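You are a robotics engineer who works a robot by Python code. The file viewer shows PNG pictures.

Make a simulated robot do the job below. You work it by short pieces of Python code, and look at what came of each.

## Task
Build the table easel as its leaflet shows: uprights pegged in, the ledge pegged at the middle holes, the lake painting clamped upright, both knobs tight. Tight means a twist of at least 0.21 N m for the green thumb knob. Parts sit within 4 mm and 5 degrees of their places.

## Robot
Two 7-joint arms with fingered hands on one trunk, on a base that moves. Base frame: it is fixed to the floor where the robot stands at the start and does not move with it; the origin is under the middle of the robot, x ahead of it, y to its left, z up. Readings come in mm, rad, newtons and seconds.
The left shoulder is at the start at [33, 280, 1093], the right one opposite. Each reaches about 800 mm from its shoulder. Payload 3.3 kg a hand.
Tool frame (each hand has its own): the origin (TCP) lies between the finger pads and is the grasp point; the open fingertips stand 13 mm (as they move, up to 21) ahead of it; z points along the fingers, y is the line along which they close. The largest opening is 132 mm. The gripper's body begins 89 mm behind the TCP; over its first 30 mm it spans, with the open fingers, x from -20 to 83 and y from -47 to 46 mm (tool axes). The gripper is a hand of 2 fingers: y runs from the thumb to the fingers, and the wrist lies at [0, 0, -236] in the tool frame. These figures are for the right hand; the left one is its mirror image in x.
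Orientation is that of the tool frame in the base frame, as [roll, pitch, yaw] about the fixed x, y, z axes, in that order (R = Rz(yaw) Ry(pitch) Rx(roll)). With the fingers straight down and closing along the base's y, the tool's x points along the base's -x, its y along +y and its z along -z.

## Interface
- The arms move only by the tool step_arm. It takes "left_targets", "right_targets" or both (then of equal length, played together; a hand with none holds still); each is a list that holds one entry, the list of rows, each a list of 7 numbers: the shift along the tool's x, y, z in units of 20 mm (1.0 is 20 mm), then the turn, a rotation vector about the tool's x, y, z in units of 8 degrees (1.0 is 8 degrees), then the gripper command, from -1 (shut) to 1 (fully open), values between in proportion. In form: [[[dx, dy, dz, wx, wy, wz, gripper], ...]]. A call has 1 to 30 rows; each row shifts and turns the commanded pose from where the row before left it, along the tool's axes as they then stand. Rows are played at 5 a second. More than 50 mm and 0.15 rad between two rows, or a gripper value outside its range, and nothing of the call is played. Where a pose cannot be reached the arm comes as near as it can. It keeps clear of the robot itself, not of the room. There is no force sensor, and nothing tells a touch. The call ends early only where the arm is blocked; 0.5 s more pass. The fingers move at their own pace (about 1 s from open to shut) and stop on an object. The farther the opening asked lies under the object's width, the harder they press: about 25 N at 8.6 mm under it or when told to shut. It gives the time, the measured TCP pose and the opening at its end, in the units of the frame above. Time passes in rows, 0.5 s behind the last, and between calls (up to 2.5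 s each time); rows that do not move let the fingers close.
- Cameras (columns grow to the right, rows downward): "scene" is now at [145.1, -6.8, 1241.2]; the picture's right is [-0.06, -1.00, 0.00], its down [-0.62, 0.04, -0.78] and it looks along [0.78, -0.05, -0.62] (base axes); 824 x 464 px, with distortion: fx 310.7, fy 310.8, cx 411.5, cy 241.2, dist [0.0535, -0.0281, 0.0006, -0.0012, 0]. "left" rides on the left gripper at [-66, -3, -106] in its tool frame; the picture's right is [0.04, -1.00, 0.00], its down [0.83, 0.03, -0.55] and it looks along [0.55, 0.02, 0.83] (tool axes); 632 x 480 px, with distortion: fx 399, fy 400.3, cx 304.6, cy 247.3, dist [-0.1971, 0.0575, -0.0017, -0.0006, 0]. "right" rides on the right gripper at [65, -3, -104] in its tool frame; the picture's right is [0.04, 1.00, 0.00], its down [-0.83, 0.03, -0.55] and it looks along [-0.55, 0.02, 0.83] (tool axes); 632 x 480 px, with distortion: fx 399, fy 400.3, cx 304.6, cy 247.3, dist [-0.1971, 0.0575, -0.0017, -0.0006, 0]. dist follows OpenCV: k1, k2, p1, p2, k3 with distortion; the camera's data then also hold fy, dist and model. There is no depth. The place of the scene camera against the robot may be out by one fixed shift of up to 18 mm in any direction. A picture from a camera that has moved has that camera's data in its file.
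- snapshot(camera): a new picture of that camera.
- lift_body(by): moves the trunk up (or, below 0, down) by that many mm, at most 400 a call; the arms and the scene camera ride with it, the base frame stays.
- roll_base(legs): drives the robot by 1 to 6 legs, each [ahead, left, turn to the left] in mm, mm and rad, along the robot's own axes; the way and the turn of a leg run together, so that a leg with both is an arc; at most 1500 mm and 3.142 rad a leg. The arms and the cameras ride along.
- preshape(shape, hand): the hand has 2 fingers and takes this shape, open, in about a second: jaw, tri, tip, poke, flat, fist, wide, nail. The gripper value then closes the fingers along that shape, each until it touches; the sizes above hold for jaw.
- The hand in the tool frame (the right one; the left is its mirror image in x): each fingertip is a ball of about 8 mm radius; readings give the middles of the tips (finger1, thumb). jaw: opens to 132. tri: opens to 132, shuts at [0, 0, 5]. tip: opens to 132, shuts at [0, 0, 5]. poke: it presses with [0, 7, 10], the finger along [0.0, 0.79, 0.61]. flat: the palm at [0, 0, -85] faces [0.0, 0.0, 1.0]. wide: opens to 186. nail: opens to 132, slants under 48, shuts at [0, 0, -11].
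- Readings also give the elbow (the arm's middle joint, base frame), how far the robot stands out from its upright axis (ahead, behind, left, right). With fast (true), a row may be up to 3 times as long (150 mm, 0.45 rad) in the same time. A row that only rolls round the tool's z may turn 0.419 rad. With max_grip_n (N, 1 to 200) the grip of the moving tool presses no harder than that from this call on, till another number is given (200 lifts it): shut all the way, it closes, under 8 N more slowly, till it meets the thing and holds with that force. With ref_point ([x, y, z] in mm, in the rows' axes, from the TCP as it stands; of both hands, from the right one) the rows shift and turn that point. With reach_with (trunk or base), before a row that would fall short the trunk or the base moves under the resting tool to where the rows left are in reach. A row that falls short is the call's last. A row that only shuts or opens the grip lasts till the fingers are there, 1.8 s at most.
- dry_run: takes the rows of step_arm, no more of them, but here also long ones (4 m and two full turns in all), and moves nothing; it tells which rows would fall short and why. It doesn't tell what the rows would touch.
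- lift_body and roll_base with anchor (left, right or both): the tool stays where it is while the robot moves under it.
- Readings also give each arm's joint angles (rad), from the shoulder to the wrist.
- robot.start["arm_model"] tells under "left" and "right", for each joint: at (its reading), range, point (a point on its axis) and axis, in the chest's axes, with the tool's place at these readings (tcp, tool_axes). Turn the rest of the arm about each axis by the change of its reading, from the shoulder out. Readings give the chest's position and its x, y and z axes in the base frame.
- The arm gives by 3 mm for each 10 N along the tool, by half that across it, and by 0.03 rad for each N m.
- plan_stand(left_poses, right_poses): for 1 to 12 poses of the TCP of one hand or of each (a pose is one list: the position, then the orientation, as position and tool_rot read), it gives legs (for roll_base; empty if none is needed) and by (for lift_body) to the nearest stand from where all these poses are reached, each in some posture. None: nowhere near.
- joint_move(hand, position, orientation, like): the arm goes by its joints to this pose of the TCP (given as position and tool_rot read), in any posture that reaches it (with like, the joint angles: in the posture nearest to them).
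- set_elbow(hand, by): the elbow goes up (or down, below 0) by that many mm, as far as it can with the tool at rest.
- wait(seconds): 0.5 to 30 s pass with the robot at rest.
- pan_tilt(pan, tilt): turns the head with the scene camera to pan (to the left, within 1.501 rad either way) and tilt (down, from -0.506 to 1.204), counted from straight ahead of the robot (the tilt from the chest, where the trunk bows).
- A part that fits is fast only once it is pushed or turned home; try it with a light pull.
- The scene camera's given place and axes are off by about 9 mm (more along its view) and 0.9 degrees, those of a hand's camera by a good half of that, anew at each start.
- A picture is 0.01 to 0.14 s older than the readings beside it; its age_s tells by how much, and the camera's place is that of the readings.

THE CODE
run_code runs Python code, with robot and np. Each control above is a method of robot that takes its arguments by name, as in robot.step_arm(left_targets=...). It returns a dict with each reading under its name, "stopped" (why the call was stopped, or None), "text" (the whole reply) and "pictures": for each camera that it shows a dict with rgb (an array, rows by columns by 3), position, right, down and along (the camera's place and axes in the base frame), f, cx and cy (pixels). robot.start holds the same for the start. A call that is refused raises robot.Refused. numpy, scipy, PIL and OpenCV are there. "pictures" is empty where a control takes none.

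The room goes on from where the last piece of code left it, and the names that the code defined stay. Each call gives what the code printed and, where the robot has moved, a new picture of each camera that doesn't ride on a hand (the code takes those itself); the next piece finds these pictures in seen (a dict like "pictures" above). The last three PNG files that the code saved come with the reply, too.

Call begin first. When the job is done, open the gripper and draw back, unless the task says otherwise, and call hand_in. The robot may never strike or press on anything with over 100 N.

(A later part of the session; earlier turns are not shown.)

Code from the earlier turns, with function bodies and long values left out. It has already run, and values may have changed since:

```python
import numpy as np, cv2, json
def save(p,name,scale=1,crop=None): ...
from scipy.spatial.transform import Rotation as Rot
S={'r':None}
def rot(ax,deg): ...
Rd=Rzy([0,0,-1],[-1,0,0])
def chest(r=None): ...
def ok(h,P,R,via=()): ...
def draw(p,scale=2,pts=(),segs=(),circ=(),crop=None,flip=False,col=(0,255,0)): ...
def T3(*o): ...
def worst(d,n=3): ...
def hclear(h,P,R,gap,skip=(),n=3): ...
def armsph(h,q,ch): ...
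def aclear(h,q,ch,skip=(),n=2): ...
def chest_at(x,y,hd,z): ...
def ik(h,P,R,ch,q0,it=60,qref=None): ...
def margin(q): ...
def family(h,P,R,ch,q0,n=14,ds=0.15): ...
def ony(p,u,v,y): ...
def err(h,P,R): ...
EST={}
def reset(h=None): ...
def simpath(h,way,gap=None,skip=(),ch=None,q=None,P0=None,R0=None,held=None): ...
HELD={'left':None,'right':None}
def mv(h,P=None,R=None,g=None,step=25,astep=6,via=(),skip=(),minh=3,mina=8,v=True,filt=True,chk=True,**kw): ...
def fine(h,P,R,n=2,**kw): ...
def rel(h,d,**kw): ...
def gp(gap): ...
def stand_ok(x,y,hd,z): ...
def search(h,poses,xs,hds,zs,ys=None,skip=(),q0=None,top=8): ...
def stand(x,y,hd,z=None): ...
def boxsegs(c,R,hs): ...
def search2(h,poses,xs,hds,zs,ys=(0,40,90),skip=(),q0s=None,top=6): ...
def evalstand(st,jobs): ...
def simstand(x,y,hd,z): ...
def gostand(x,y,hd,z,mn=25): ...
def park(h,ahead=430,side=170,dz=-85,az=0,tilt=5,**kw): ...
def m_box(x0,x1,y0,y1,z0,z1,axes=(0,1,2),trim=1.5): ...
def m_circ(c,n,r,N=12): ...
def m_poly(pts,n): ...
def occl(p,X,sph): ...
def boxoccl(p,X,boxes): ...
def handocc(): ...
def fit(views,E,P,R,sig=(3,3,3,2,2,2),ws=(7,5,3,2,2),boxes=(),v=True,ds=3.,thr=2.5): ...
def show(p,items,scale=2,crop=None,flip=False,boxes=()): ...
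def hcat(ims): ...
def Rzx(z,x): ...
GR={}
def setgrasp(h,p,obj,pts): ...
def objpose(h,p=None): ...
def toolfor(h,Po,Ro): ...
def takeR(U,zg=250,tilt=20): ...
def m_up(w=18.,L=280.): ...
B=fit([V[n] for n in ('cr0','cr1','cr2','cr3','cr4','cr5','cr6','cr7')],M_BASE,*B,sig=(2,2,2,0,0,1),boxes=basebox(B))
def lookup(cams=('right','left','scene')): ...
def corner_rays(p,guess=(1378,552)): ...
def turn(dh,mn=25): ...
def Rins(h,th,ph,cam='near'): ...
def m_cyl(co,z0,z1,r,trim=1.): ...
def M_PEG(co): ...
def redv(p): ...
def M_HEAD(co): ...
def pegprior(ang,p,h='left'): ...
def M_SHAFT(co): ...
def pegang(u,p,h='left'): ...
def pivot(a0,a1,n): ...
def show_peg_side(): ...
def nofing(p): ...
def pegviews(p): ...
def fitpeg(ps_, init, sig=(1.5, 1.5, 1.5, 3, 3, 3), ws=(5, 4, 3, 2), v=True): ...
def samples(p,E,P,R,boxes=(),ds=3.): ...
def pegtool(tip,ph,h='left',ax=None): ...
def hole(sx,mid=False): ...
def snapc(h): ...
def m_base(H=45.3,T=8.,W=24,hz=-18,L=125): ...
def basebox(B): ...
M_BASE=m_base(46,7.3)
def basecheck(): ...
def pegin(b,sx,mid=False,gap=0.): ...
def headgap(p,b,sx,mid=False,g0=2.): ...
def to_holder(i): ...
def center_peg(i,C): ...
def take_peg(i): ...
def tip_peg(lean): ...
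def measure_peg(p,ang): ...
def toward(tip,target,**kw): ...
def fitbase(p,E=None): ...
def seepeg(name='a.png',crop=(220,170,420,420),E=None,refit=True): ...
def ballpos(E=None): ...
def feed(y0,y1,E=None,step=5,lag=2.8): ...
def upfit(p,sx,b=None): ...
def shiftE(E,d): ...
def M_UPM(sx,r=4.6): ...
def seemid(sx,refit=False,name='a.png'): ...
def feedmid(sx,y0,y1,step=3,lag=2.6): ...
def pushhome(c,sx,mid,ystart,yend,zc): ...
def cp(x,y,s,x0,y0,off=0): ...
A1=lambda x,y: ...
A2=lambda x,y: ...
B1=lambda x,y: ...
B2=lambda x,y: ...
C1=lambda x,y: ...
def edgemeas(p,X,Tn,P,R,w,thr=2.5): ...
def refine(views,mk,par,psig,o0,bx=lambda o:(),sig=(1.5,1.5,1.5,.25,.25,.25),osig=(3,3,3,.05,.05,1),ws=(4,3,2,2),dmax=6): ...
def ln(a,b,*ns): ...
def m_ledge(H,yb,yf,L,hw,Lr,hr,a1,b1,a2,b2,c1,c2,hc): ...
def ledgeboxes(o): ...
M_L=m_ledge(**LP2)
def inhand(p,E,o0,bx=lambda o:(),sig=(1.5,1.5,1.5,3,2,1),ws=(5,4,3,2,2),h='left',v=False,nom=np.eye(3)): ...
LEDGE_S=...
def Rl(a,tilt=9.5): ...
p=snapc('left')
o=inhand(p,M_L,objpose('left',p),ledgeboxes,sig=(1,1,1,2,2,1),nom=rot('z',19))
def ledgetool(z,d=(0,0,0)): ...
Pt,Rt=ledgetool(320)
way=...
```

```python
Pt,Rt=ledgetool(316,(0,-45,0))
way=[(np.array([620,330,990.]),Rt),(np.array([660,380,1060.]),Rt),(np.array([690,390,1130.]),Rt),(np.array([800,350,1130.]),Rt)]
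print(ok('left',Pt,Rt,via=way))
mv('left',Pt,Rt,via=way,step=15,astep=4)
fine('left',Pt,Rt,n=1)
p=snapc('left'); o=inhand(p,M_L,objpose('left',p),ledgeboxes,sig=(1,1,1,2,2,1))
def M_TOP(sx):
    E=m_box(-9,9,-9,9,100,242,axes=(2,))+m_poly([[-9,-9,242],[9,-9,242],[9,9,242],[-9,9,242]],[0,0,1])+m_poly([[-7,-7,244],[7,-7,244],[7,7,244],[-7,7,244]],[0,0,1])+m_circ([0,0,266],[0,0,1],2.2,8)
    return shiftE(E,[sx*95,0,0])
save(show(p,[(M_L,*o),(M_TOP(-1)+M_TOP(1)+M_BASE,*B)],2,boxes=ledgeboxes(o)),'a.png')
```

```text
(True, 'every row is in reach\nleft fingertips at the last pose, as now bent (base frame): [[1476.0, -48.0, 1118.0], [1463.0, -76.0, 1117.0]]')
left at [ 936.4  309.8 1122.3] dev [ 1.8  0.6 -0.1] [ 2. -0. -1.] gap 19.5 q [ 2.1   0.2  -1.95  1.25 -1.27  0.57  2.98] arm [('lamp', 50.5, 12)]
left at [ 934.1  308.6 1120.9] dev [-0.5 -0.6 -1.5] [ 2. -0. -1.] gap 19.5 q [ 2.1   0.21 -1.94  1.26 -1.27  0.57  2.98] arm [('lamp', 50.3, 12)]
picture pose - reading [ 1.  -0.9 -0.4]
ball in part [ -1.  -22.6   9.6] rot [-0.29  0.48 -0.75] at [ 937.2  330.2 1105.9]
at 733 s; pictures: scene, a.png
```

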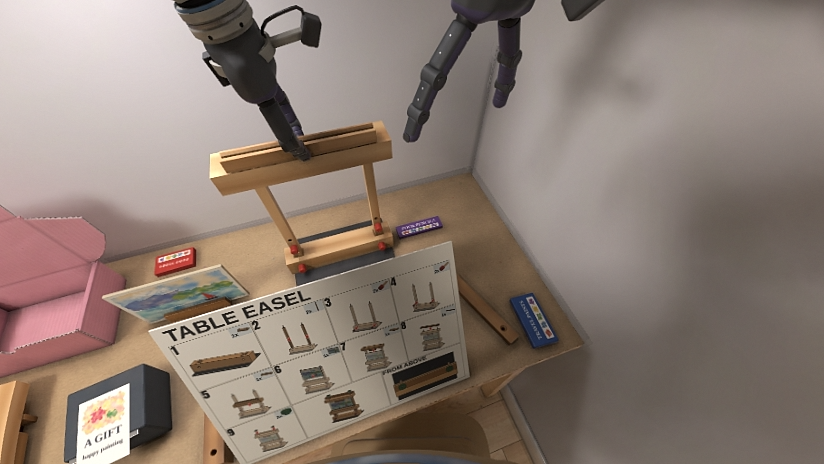

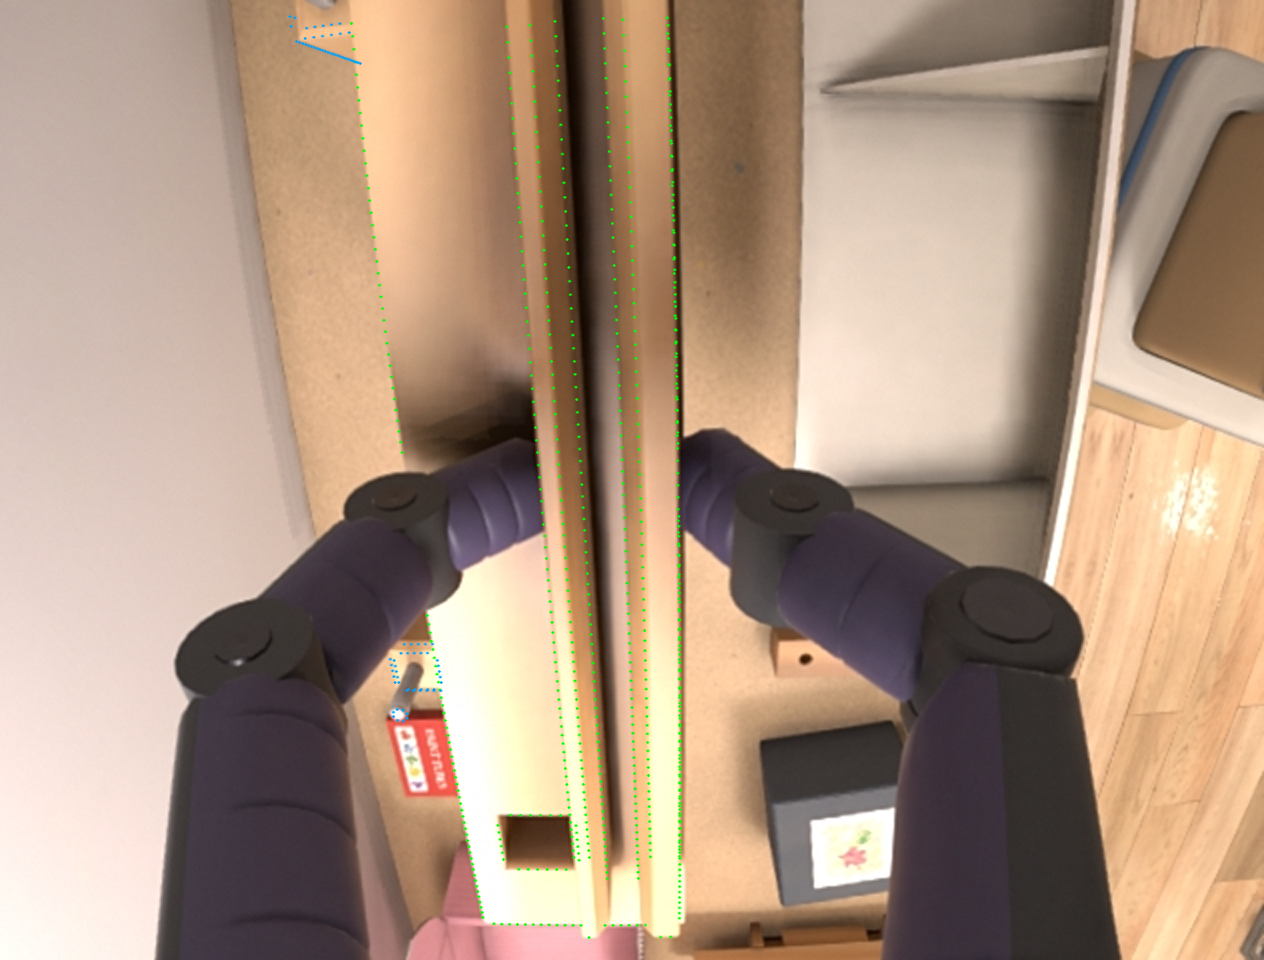

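```python
save(hcat([show(p,[(M_L,*o),(M_TOP(-1)+M_TOP(1),*B)],8,boxes=ledgeboxes(o),crop=(175,300,245,380)),show(p,[(M_L,*o),(M_TOP(-1)+M_TOP(1),*B)],8,boxes=ledgeboxes(o),crop=(130,0,200,80))]),'b.png')
Rv=rot('z',25)@rot('x',50)@Rd
Pv=np.array([1085,185,1075.])
print(ok('right',Pv,Rv), simpath('right',[(Pv,Rv)]))
q=np.array(S['r']['left_joint angles']); a=armsph('left',q,chest()); print(a[:,:3].round(0)[::3])
```

```text
(True, 'every row is in reach\nright fingertips at the last pose, as now bent (base frame): [[1478.0, -235.0, 1071.0], [1626.0, -236.0, 1072.0]]') {'hand': [('leaf', 56.3, 0), ('gusR', 101.6, 0), ('upR', 174.3, 9)], 'arm': [('wallR', -68.2, 7), ('lamp', 191.7, 12)], 'err': np.float64(0.0), 'margin': np.float64(0.15), 'q': array([ 1.753,  0.541, -1.766,  2.28 , -0.815, -0.642,  0.776])}
[[ 652.  -75. 1279.]
 [ 668.   37. 1340.]
 [ 694.  144. 1395.]
 [ 775.  212. 1414.]
 [ 885.  262. 1415.]]
at 733 s; pictures: scene, b.png
```

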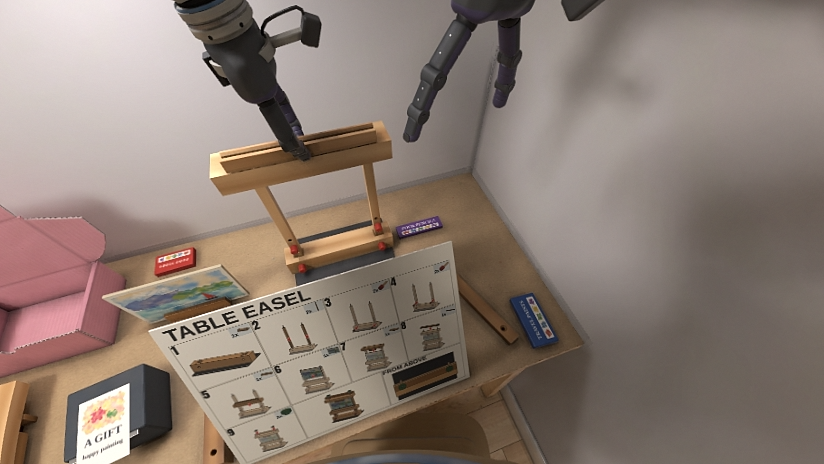

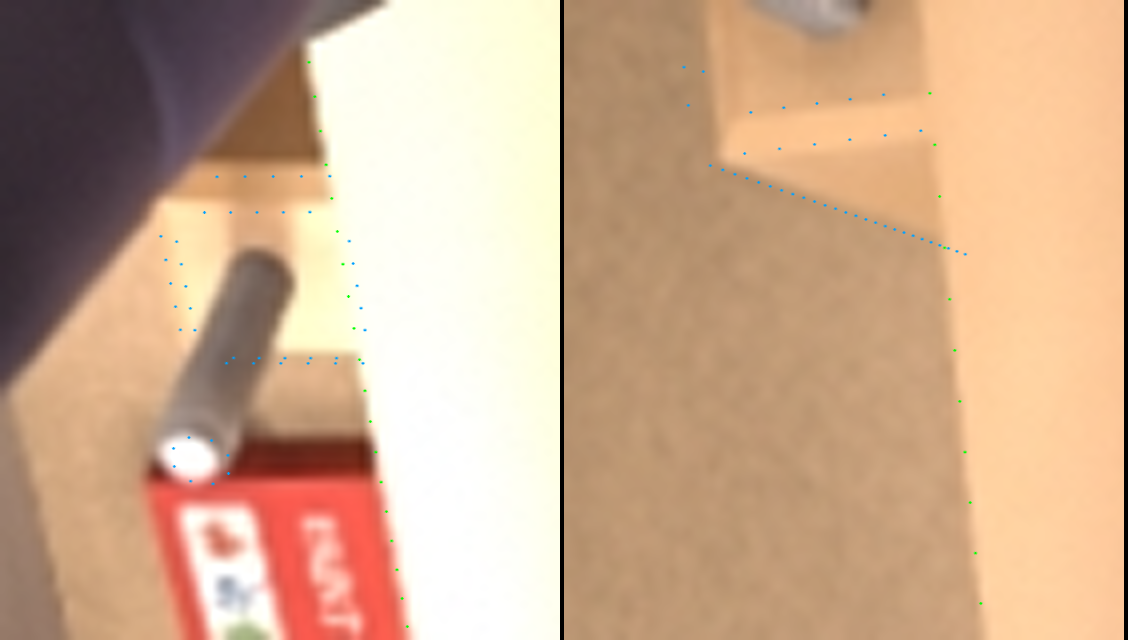

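```python
for P,yaw,t in (([1000,215,1075],0,45),([1020,230,1075],10,40),([1060,240,1070],20,35),([1000,230,1070],0,35),([1100,260,1060],30,30),([1130,290,1050],40,25)):
    Rv=rot('z',yaw)@rot('x',t)@Rd; s=simpath('right',[(np.array(P,float),Rv)]); print(P,yaw,t,s['hand'][:2],s['arm'],s['err'],s['margin'],s['q'].round(2))
```

```text
[1000, 215, 1075] 0 45 [('leaf', 76.5, 1), ('gusR', 132.6, 9)] [('wallR', 46.7, 7), ('lamp', 177.5, 12)] 0.0 0.16 [ 2.01 -0.24 -1.83  1.88 -1.28 -0.48  1.82]
[1020, 230, 1075] 10 40 [('leaf', 77.6, 0), ('upR', 122.5, 9)] [('wallR', 41.4, 7), ('lamp', 177.0, 12)] 0.0 0.17 [ 1.96 -0.01 -1.81  1.87 -1.09 -0.4   1.37]
[1060, 240, 1070] 20 35 [('leaf', 72.0, 0), ('upR', 122.7, 9)] [('wallR', 20.1, 7), ('lamp', 178.0, 12)] 0.0 0.18 [ 1.92  0.18 -1.83  1.82 -0.95 -0.22  0.96]
[1000, 230, 1070] 0 35 [('leaf', 82.1, 0), ('upR', 128.9, 9)] [('wallR', 65.5, 7), ('lamp', 172.7, 12)] 0.0 0.17 [ 2.   -0.21 -1.81  1.67 -1.2  -0.24  1.57]
[1100, 260, 1060] 30 30 [('leaf', 70.3, 1), ('gusR', 116.9, 0)] [('wallR', 1.7, 7), ('lamp', 177.1, 12)] 0.0 0.2 [ 1.91  0.25 -1.9   1.62 -0.86  0.04  0.58]
[1130, 290, 1050] 40 25 [('leaf', 78.4, 3), ('upR', 117.3, 0)] [('wallR', 25.7, 7), ('lamp', 173.4, 12)] 0.0 0.22 [ 1.91  0.16 -2.04  1.27 -0.8   0.36  0.26]
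at 733 s; pictures: none, as the robot has not moved
```

```python
setgrasp('left',p,o,LEDGE_S)
tL=fit([nofing(p)],M_TOP(-1),*B,sig=(2,2,1,0,0,0),ws=(3,2,2),boxes=ledgeboxes(o)); tR=fit([nofing(p)],M_TOP(1),*B,sig=(2,2,1,0,0,0),ws=(3,2,2),boxes=ledgeboxes(o))
Pt,Rt=ledgetool(308); fine('left',Pt,Rt,n=2,step=10)
Rv=rot('x',42)@Rd; mv('right',[1000,215,1072],Rv)
pr=snapc('right'); pl=snapc('left'); o=inhand(pl,M_L,objpose('left',pl),ledgeboxes,sig=(1,1,1,2,2,1))
save(show(pr,[(M_L,*o),(M_TOP(-1)+M_TOP(1)+M_BASE,*B)],2,boxes=ledgeboxes(o),flip=True),'a.png')
```

```text
grasp [ 1.  22.4 15.1] ball centre in part [ -1.  -22.6   9.6]
fit P [938.49 377.1  792.2 ] d [0.9  0.67 0.05] rot [-0.  0. -0.] n 32 med 0.32 sd [0.65 0.39 0.89 0.   0.   0.  ]
fit P [937.21 374.51 791.95] d [-0.38 -1.92 -0.2 ] rot [ 0. -0.  0.] n 23 med 0.12 sd [0.24 0.53 0.98 0.   0.   0.  ]
left at [ 934.1  353.  1115.2] dev [-1.3 -0.8  0.6] [-2.  4.  2.] gap 19.4 q [ 2.06  0.09 -2.1   0.94 -1.25  0.71  2.78] arm [('lamp', 53.7, 12)]
right at [1002.9  215.3 1072. ] dev [2.9 0.3 0. ] [ 3. -2. -1.] gap 130.7 q [ 2.05 -0.23 -1.86  1.87 -1.22 -0.4   1.79] arm [('wallR', 128.1, 2)]
picture pose - reading [ 0.9 -0.2 -0.5]
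ball in part [ -0.5 -22.6   9.8] rot [-0.11  0.23 -0.53] at [ 936.4  375.3 1099.9]
at 739 s; pictures: scene, a.png
```

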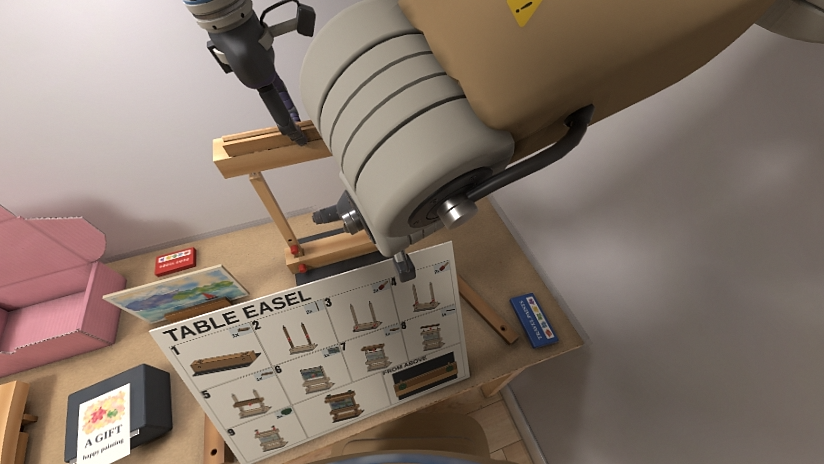

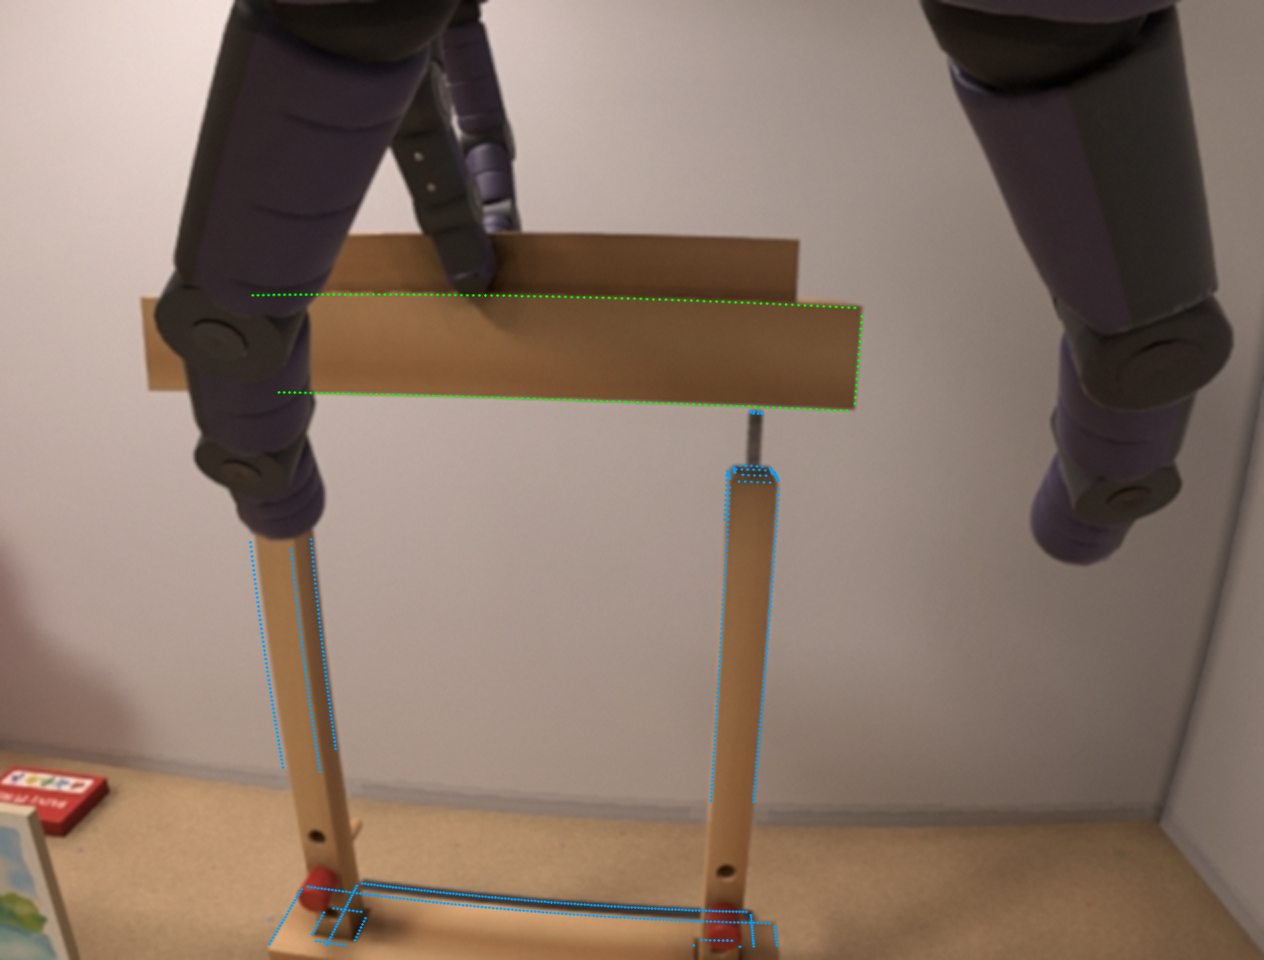

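```python
Rv=rot('z',12)@rot('x',44)@Rd; mv('right',[975,212,1068],Rv)
def M_TOPF(sx): return shiftE(m_box(-9,9,-9,9,110,241,axes=(2,))+[ln([-7,9,243],[7,9,243],[0,0,1]),ln([-2.5,0,246],[-2.5,0,262],[0,-1,0]),ln([2.5,0,246],[2.5,0,262],[0,-1,0])],[sx*95,0,0])
def front(pr,o,E=None,bx=ledgeboxes,name='a.png'):
    E=E or M_L; q=nofing(pr)
    oo=fit([q],E,*o,sig=(3,.5,3,.3,1,.3),ws=(6,4,3,2),boxes=bx(o),v=False)
    ts=[fit([q],M_TOPF(sx),*B,sig=(3,.3,2,0,0,0),ws=(5,3,2,2),boxes=bx(oo),v=False) for sx in (-1,1)]
    print('part',(oo[0]-B[0]).round(1),np.degrees(Rot.from_matrix(oo[1]@B[1].T).as_rotvec()).round(2),'uprights',[(t[0]-B[0]).round(1) for t in ts])
    save(show(q,[(E,*oo),(M_TOPF(-1),*ts[0]),(M_TOPF(1),*ts[1])],2,boxes=bx(oo),flip=True),name); return oo,ts
pr=snapc('right'); oo,ts=front(pr,o)
```

```text
right at [ 973.9  212.3 1066.6] dev [-1.1  0.3 -1.4] [-4. -0.  4.] gap 130.7 q [ 2.01 -0.18 -1.86  1.92 -1.07 -0.49  1.56] arm [('wallR', 122.9, 2)]
picture pose - reading [-0.6 -0.1  1.2]
part [ -2.2  -1.4 308.6] [-0.22  0.04 -0.17] uprights [array([0.8, 0.1, 1.1]), array([-1.1,  0.1,  1.1])]
at 740 s; pictures: scene, a.png
```

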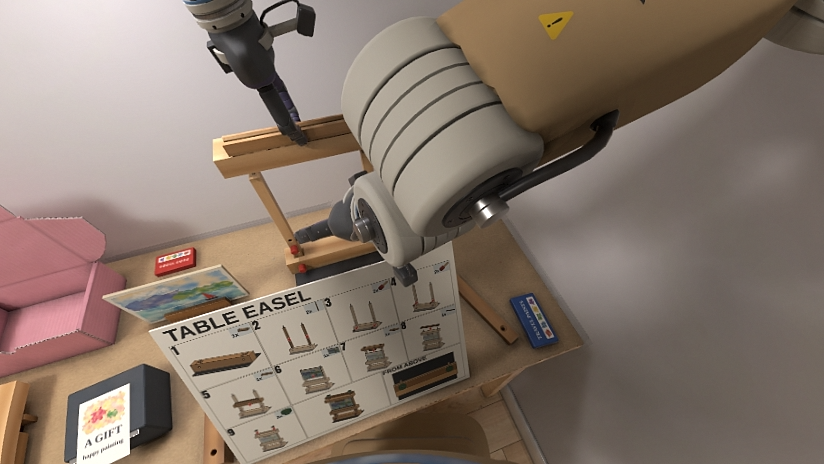

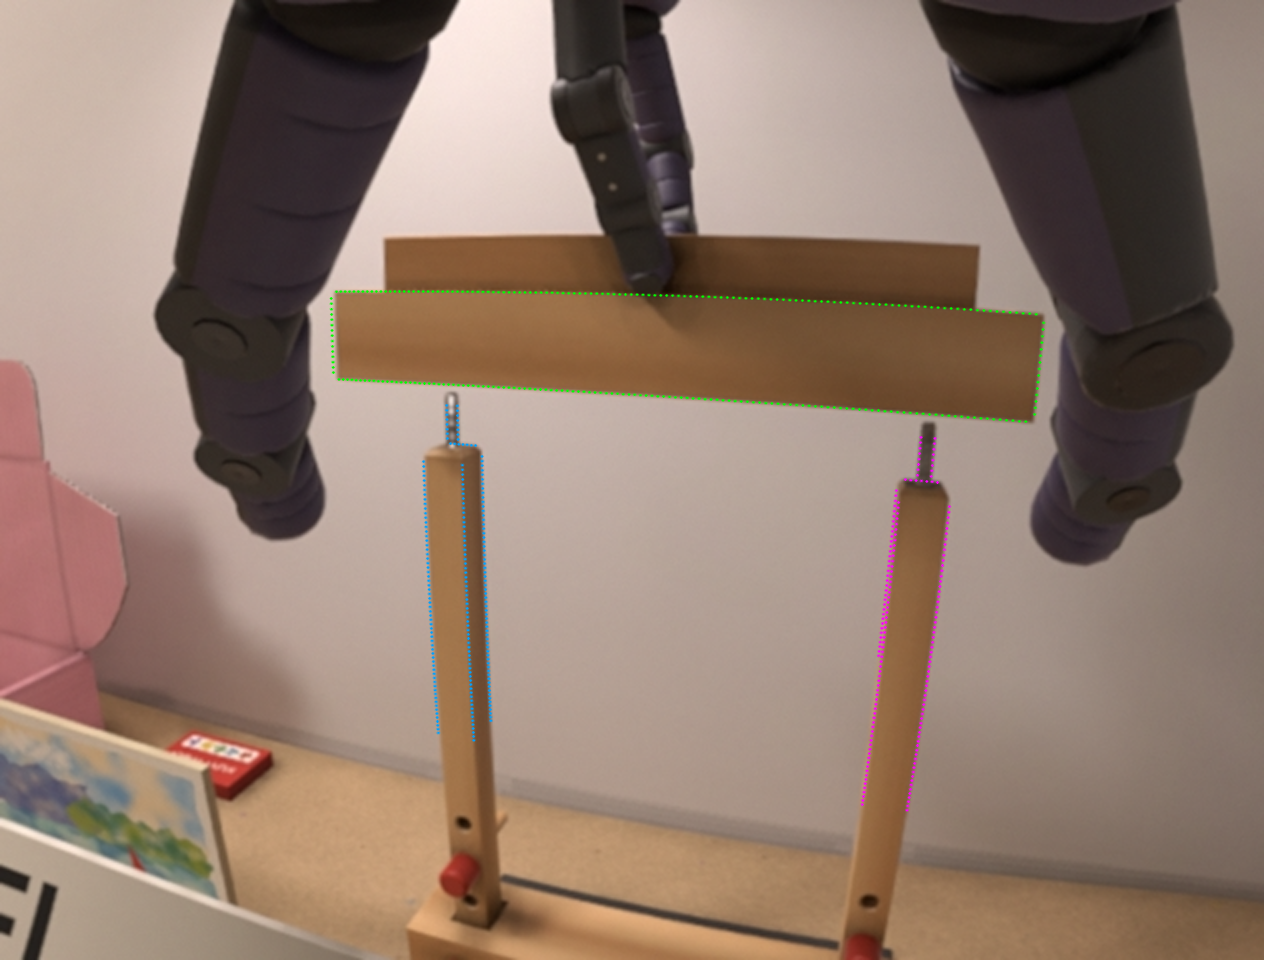

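```python
P,R=EST['left'][:2]
mv('left',P+[1.3,0.7,0],rot('z',-0.3)@R,filt=False,v=False,minh=0)
rel('left',[0,0,-25.5],step=5,filt=False,skip=['upL','upR'])
pl=snapc('left'); o=inhand(pl,M_L,objpose('left',pl),ledgeboxes,sig=(1,1,1,2,2,1))
pr=snapc('right'); oo,ts=front(pr,o)
save(show(pl,[(M_L,*o)],4,boxes=ledgeboxes(o),crop=(200,340,370,480)),'b.png')
```

```text
left at [ 935.8  353.5 1088.4] dev [-0.5 -0.7 -0.9] [-3.  3. -1.] gap 19.4 q [ 2.    0.11 -2.08  0.96 -1.22  0.65  2.79] arm [('lamp', 75.7, 11)]
picture pose - reading [ 1.3 -0.6 -0.5]
ball in part [ -0.5 -22.6   9.8] rot [-0.35  0.24 -1.17] at [ 939.   375.5 1073. ]
picture pose - reading [-0.4  0.6 -2.1]
part [  1.6  -1.2 280.7] [-0.63  0.04 -0.47] uprights [array([ 0.6,  0.1, -0. ]), array([-1.5,  0.1, -0. ])]
at 742 s; pictures: scene, a.png, b.png
```

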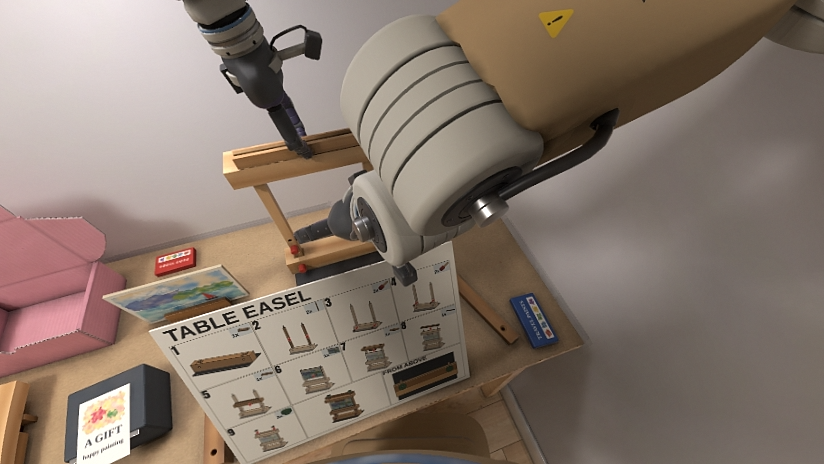

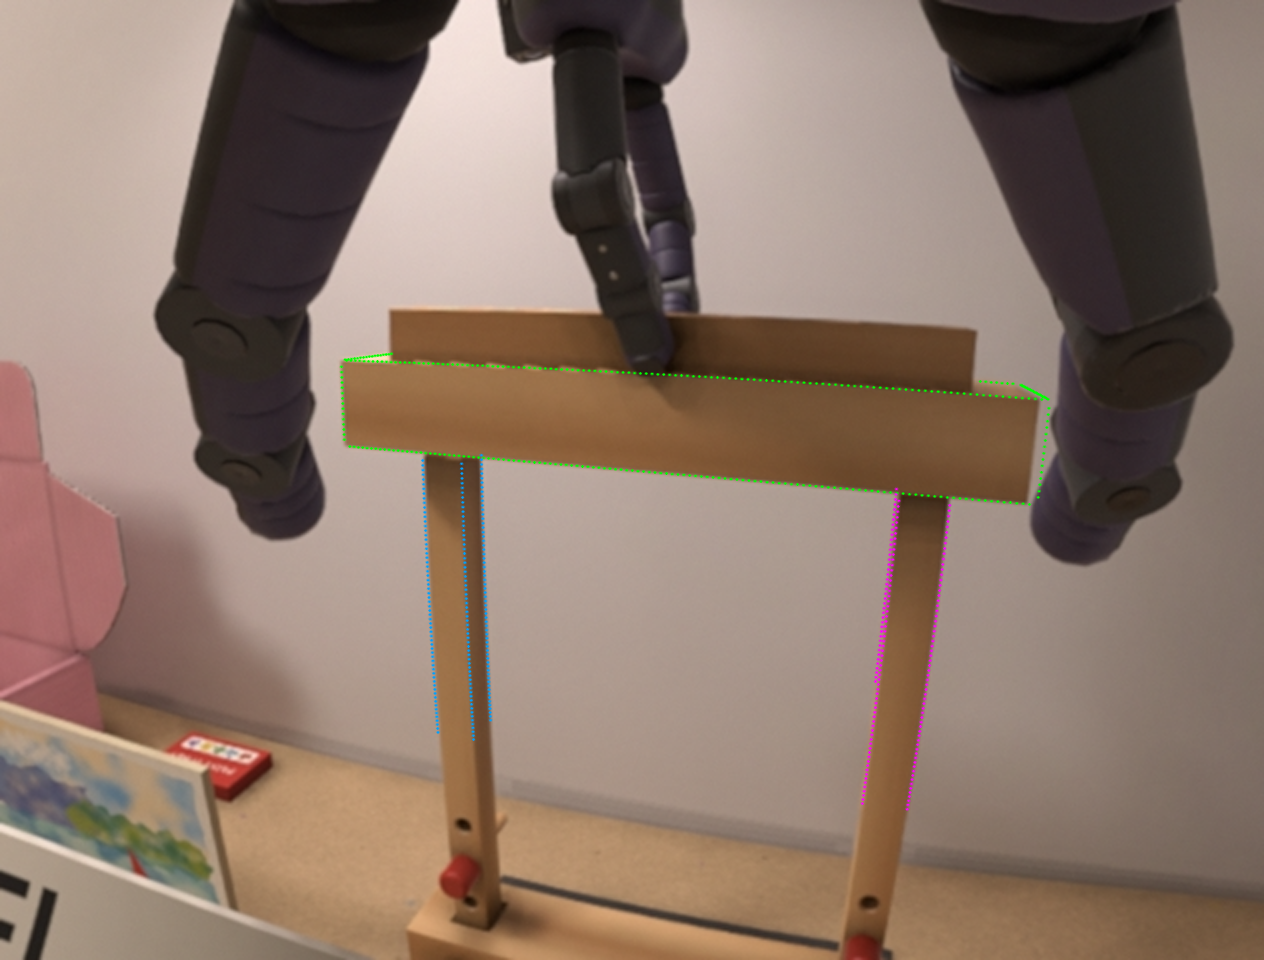

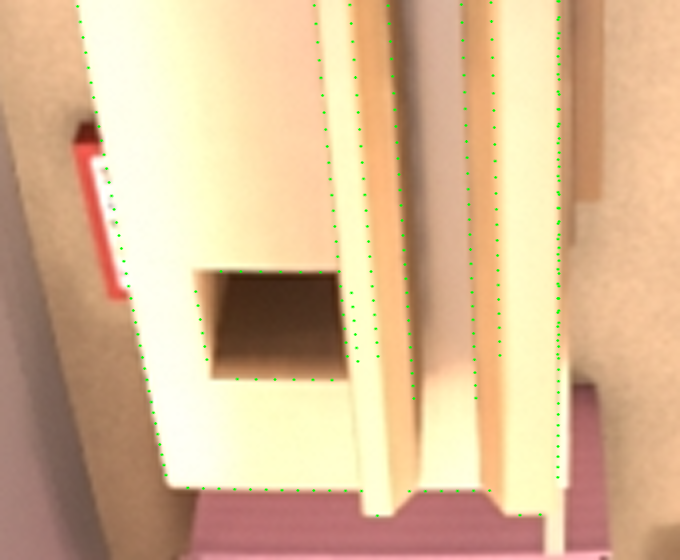

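```python
def down(steps,E,bx,h='left',skip=('upL','upR'),lim=2.8,rl=1.6):
    g0=GR[h]
    for dz in steps:
        d=rel(h,[0,0,-dz],step=min(dz,4),filt=False,skip=list(skip),minh=-3,v=False)
        p=snapc(h); o0=objpose(h,p); o=fit([nofing(p)],E,*o0,sig=(1,1,1,2,2,1),ws=(5,4,3,2,2),boxes=bx(o0),v=False)
        dr=np.degrees(Rot.from_matrix(o[1]@o0[1].T).as_rotvec()); dp=o[0]-o0[0]
        print('z',round(o[0][2]-B[0][2],1),'xy',(o[0]-B[0])[:2].round(1),'rot',np.degrees(Rot.from_matrix(o[1]@B[1].T).as_rotvec()).round(1),'| dev',d.round(1),'slip',dp.round(1),dr.round(1),'gap',S['r'][h+'_finger_gap'])
        if d[2]>lim or abs(dr[1])>rl or dp[2]>2 or abs(dr[0])>2.5: print('STOP'); break
    return p,o
setgrasp('left',pl,o,LEDGE_S)
P,R=EST['left'][:2]; mv('left',P+[-0.3,0.3,0],rot('z',0.2)@R,filt=False,v=False,chk=False)
pl,o=down([3,3,3,3,4,4],M_L,ledgeboxes)
pr=snapc('right'); oo,ts=front(pr,o)
```

```text
grasp [ 1.5 22.4 15.3] ball centre in part [ -0.5 -22.6   9.8]
picture pose - reading [ 0.4 -1.4 -0.4]
z 279.0 xy [0.9 0.5] rot [-0.4  0.1 -0. ] | dev [0.5 1.2 0.2] slip [-0.1  0.  -0. ] [-0.  -0.1 -0. ] gap 19.4
picture pose - reading [ 0.7 -2.1 -0.2]
z 275.1 xy [0.7 0.5] rot [-0.5  0.1 -0. ] | dev [ 0.1  1.8 -0.9] slip [-0.2  0.  -0.1] [ 0.  -0.1 -0. ] gap 19.4
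picture pose - reading [ 1.7  1.5 -1. ]
z 272.6 xy [1.5 0.9] rot [-0.4  0.3  0. ] | dev [-0.4 -1.3  0.3] slip [ 0.2 -0.   0. ] [-0.   0.1 -0. ] gap 19.4
z 269.8 xy [0.1 0. ] rot [-0.4  0.4 -0.1] | dev [ 0.2  0.2 -0.7] slip [-0.1  0.  -0.1] [-0.   0.2 -0.1] gap 19.4
picture pose - reading [-1.5  0.1 -1.3]
z 265.4 xy [-0.3  1.3] rot [-0.3  0.3  0.1] | dev [1.3 0.5 0.5] slip [-0.1  0.  -0.1] [-0.   0.1 -0. ] gap 19.4
z 261.8 xy [-1.1 -0.1] rot [-0.4  0.2 -0.1] | dev [-0.6 -0.3 -0.4] slip [-0.1  0.  -0.1] [-0.   0.1 -0. ] gap 19.4
picture pose - reading [-0.4  0.6 -1.9]
part [ -1.8  -0.5 261.3] [ 0.04  0.01 -0.1 ] uprights [array([ 0.3,  0.1, -0. ]), array([-1.5,  0. , -0. ])]
at 746 s; pictures: scene, a.png
```

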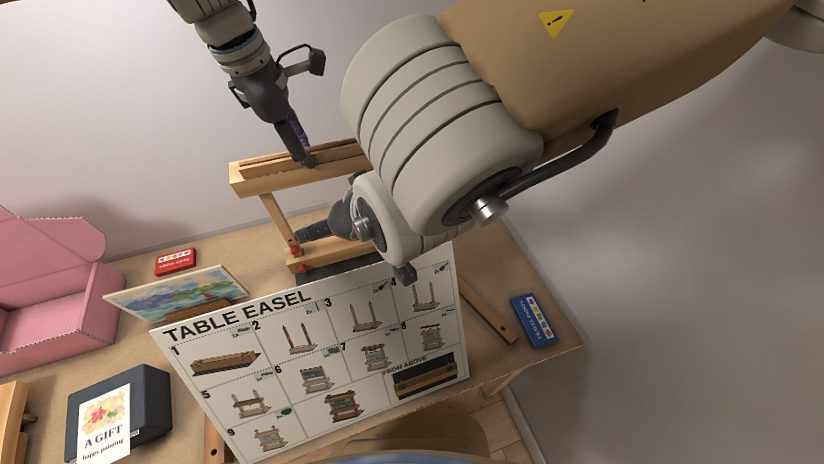

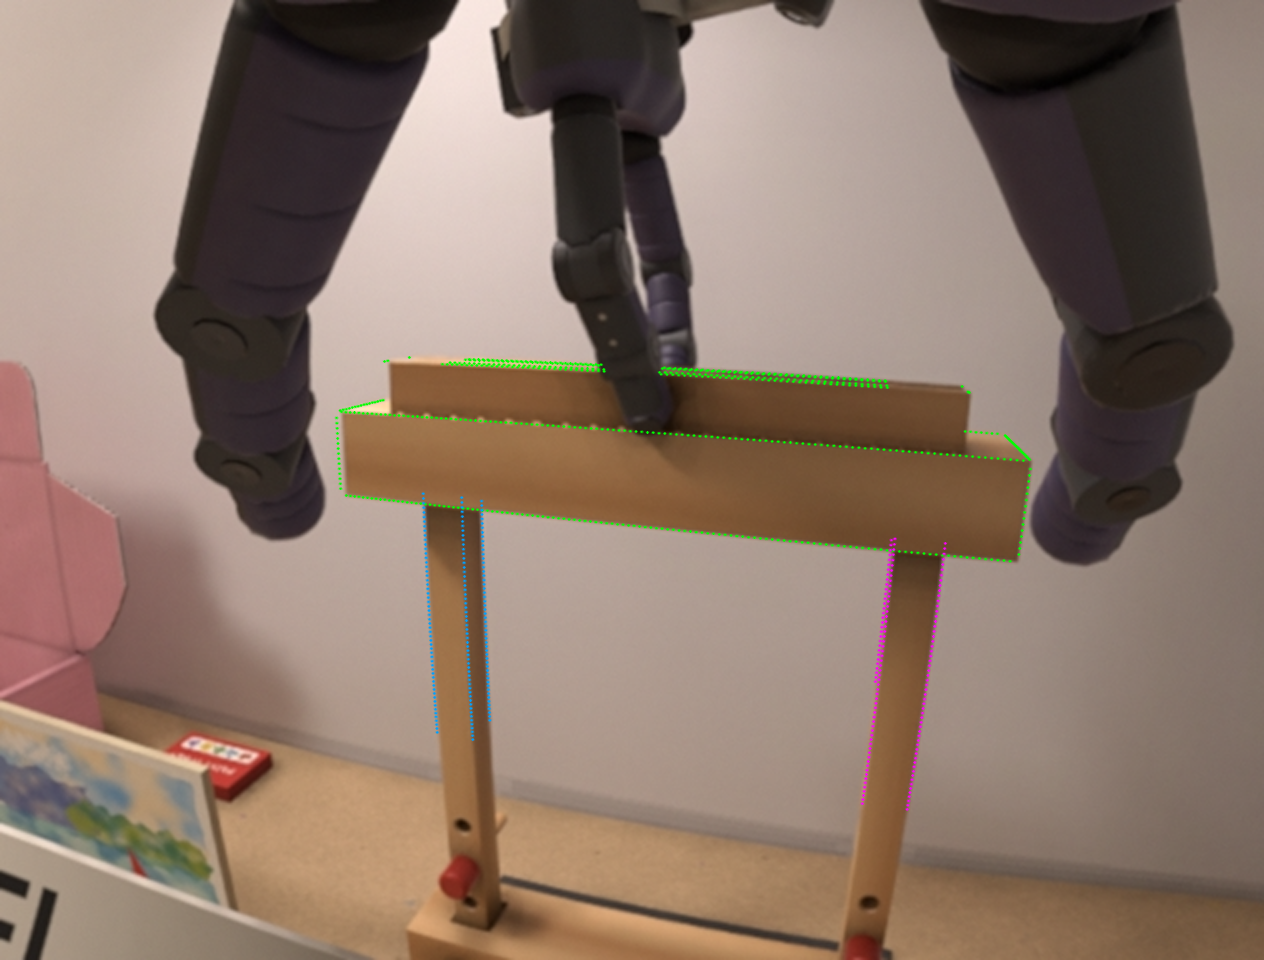

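```python
def upboxes(): return [(B[0]+B[1]@[sx*95,0,122],B[1],np.array([9.5,9.5,122])) for sx in (-1,1)]
lbx=lambda o: ledgeboxes(o)+upboxes()
pl,o=down([6,8,8,10,10,10,10,10,10],M_L,lbx)
pr=snapc('right'); save(hcat([draw(pr,1.3,flip=True),show(pl,[(M_L,*o)],1.3,boxes=lbx(o))]),'a.png')
```

```text
picture pose - reading [ 1.1 -0.5  0.4]
z 255.3 xy [ 0.  -0.7] rot [-0.5  0.3  0. ] | dev [-0.9 -1.  -1.2] slip [-0.2  0.  -0.1] [-0.  0.  0.] gap 19.4
picture pose - reading [ 0.6 -0.7 -0.8]
z 247.0 xy [ 1.1 -0.6] rot [-0.5  0.5 -0. ] | dev [ 0.4 -0.7 -0.4] slip [ 0.1  0.  -0.1] [-0.   0.2 -0.1] gap 19.4
picture pose - reading [0.5 0.1 1.5]
z 241.5 xy [ 0.2 -0.6] rot [-0.1  0.1  0.1] | dev [-0.5 -1.6 -0.3] slip [ 0.1  0.  -0.1] [-0.   0.1  0. ] gap 19.4
picture pose - reading [-0.7  2.2 -0.1]
z 231.1 xy [1.5 1.5] rot [-0.1  0.3 -0. ] | dev [ 1.9 -1.5  0.9] slip [ 0.1  0.  -0. ] [-0.   0.2 -0. ] gap 19.4
picture pose - reading [-1.2 -0.2 -0.2]
z 220.2 xy [ 1.1 -0.4] rot [-0.2  0.5 -0.1] | dev [ 2.  -1.   0.1] slip [ 0.1  0.  -0.1] [-0.   0.5 -0. ] gap 19.4
z 209.4 xy [0.3 0.5] rot [-0.2  0.4 -0. ] | dev [ 1.1 -0.6 -0.4] slip [-0.1  0.  -0.2] [-0.1  0.4  0. ] gap 19.4
picture pose - reading [ 1.1 -0.7 -0.3]
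z 199.9 xy [1.5 0.2] rot [-0.3  0.1 -0.1] | dev [0.4 0.1 0. ] slip [-0.1  0.  -0.2] [-0.1  0.  -0. ] gap 19.4
picture pose - reading [ 1.8  0.3 -1. ]
z 190.7 xy [2.9 0.2] rot [-0.1  0.4  0. ] | dev [ 1.  -1.   1.4] slip [ 0.  -0.  -0.2] [-0.1  0.5 -0. ] gap 19.4
picture pose - reading [ 0.6  0.7 -0.7]
z 180.2 xy [2.2 1. ] rot [-0.2  0.5 -0. ] | dev [ 1.5 -0.5  0.8] slip [-0.1  0.1 -0.3] [-0.1  0.5 -0. ] gap 19.4
picture pose - reading [-0.4  0.6 -2.1]
at 754 s; pictures: scene, a.png
```

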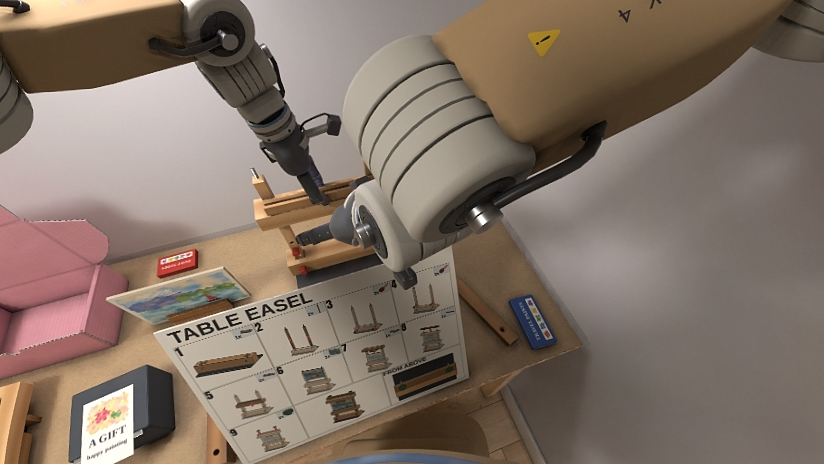

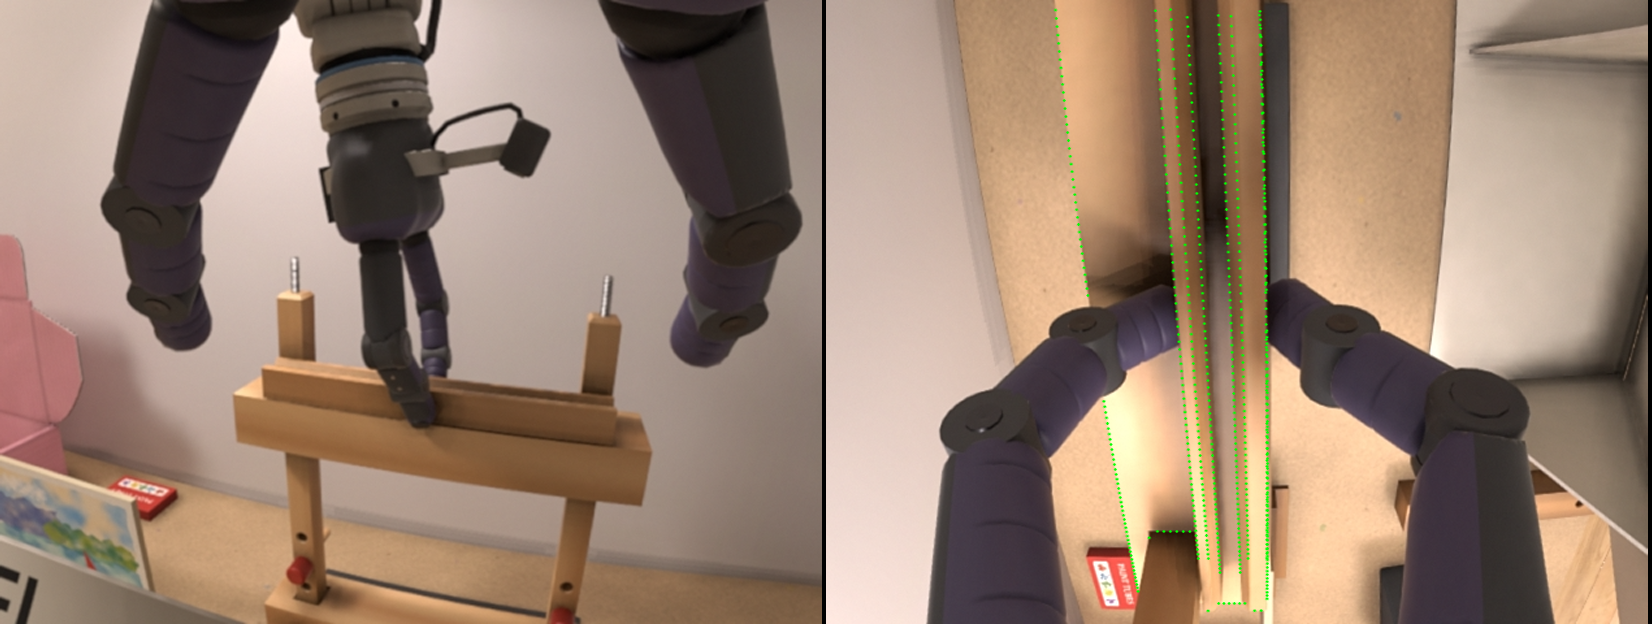

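```python
rel('left',[-1.0,0,0],filt=False,chk=False,v=False)
print(hclear('left',EST['left'][0]-[0,0,101],EST['left'][1],20))
pl,o=down([10,10,10,10,10,10,10,10,10],M_L,lbx,skip=('upL','upR','pegML','pegMR'))
pr=snapc('right'); save(hcat([draw(pr,1.3,flip=True),show(pl,[(M_L,*o)],1.3,boxes=lbx(o))]),'a.png')
```

```text
[('upL', 12.1, 32), ('upR', 23.9, 30), ('base', 82.0, 0)]
picture pose - reading [-0.7 -0.4  1.6]
z 170.1 xy [ 0.7 -0.7] rot [-0.3  0.4 -0.3] | dev [ 2.3 -1.  -1.7] slip [-0.1  0.  -0.2] [-0.1  0.3 -0.1] gap 19.4
z 159.7 xy [-0.7 -0.1] rot [-0.1  0.4 -0.1] | dev [ 1.4 -0.7 -0.6] slip [-0.3  0.1 -0.3] [-0.1  0.4 -0.1] gap 19.4
picture pose - reading [ 2.2 -0.8  0.3]
z 149.4 xy [ 1.6 -0.7] rot [-0.2  0.6 -0.4] | dev [ 0.1 -0.7 -1.3] slip [0.2 0.  0. ] [-0.   0.6 -0.4] gap 19.4
z 139.2 xy [ 1.1 -1.4] rot [-0.2  0.4 -0.4] | dev [ 2.3 -2.3 -1.8] slip [-0.1  0.1 -0. ] [ 0.   0.5 -0.3] gap 19.4
picture pose - reading [ 1.7 -0.6 -0.9]
z 128.7 xy [ 1.8 -0.7] rot [-0.1  0.8 -0.4] | dev [ 1.  -1.  -0.8] slip [-0.   0.   0.1] [ 0.   0.8 -0.4] gap 19.4
picture pose - reading [-1.  -1.1  0.5]
z 119.7 xy [ 0.3 -0.4] rot [-0.1  0.4 -0.3] | dev [ 2.5 -0.2 -1. ] slip [-0.3  0.1 -0.2] [-0.   0.4 -0.2] gap 19.4
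picture pose - reading [ 0.2 -1.8  1.1]
z 110.4 xy [ 0.9 -2.5] rot [ 0.1  1.8 -0.6] | dev [ 1.5 -1.5 -1.5] slip [0.  0.  0.4] [ 0.2  1.7 -0.5] gap 19.4
STOP
picture pose - reading [-0.3  0.5 -2.1]
at 761 s; pictures: scene, a.png
```

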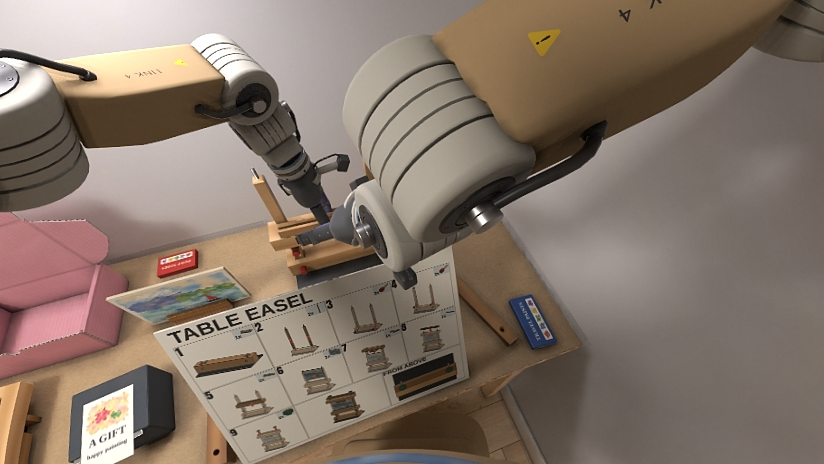

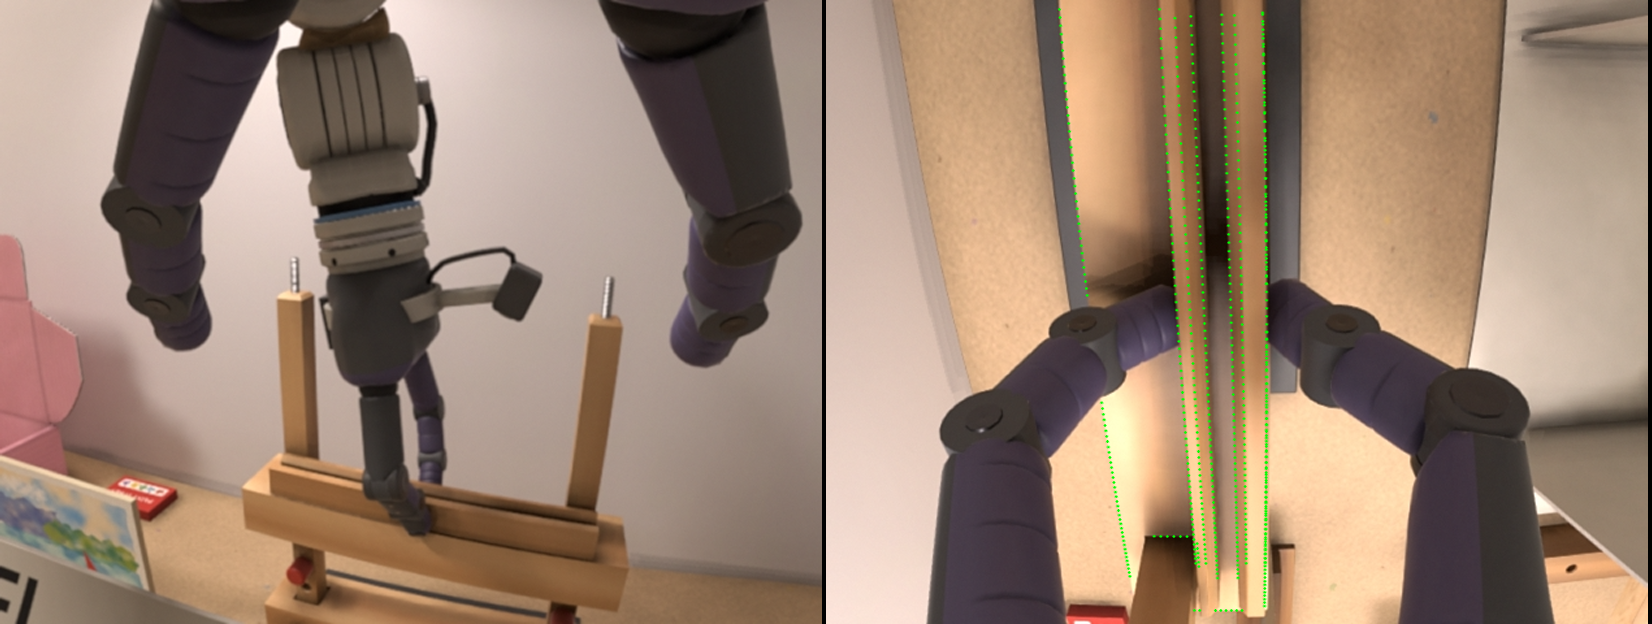

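```python
def front2(pr,o,E,bx,name='a.png'):
    q=nofing(pr)
    EU=sum([shiftE(m_box(-9,9,-9,9,o[0][2]-B[0][2]+30,240,axes=(2,)),[sx*95,0,0]) for sx in (-1,1)],[])
    oo=fit([q],E,*o,sig=(3,3,3,.3,1.5,.3),ws=(6,4,3,2),boxes=bx(o),v=False)
    ts=[fit([q],shiftE(m_box(-9,9,-9,9,o[0][2]-B[0][2]+30,240,axes=(2,)),[sx*95,0,0]),*B,sig=(3,.3,.3,0,1,0),ws=(5,3,2,2),boxes=bx(oo)[:-2],v=False) for sx in (-1,1)]
    print('part',(oo[0]-B[0]).round(1),np.degrees(Rot.from_matrix(oo[1]@B[1].T).as_rotvec()).round(2),'upright x at 100/240',[[round((t[0]+t[1]@[sx*95,0,z]-B[0])[0],1) for z in (100,240)] for t,sx in zip(ts,(-1,1))])
    save(show(q,[(E,*oo)],2,boxes=bx(oo),flip=True),name); return oo,ts
oo,ts=front2(pr,o,M_L,lbx,'a.png')
pl,o=down([-4],M_L,lbx,skip=('upL','upR','pegML','pegMR')) if False else (None,None)
d=rel('left',[0,0,4],step=2,filt=False,chk=False)
pl=snapc('left'); o=inhand(pl,M_L,objpose('left',pl),lbx,sig=(1,1,1,2,2,1),nom=B[1])
pr=snapc('right'); oo,ts=front2(pr,o,M_L,lbx,'b.png')
```

```text
part [  0.1  -1.  108.6] [-0.46  1.5  -0.87] upright x at 100/240 [[np.float64(-93.8), np.float64(-93.7)], [np.float64(95.2), np.float64(96.3)]]
left at [938.1 353.1 920.8] dev [ 3.1 -1.5 -0.5] [ 1. -2.  2.] gap 19.4 q [ 1.57  0.14 -1.94  0.89 -1.08  0.28  2.72] arm [('upL', 56.6, 14)]
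picture pose - reading [-0.4 -1.1 -0.9]
ball in part [ -0.5 -22.8   9.7] rot [-0.11  0.02 -0.61] at [939.7 374.8 905.2]
picture pose - reading [-0.3  0.5 -2. ]
part [  0.5  -0.4 112.2] [-0.71 -0.21 -0.82] upright x at 100/240 [[np.float64(-93.5), np.float64(-92.9)], [np.float64(95.5), np.float64(97.2)]]
at 762 s; pictures: scene, a.png, b.png
```

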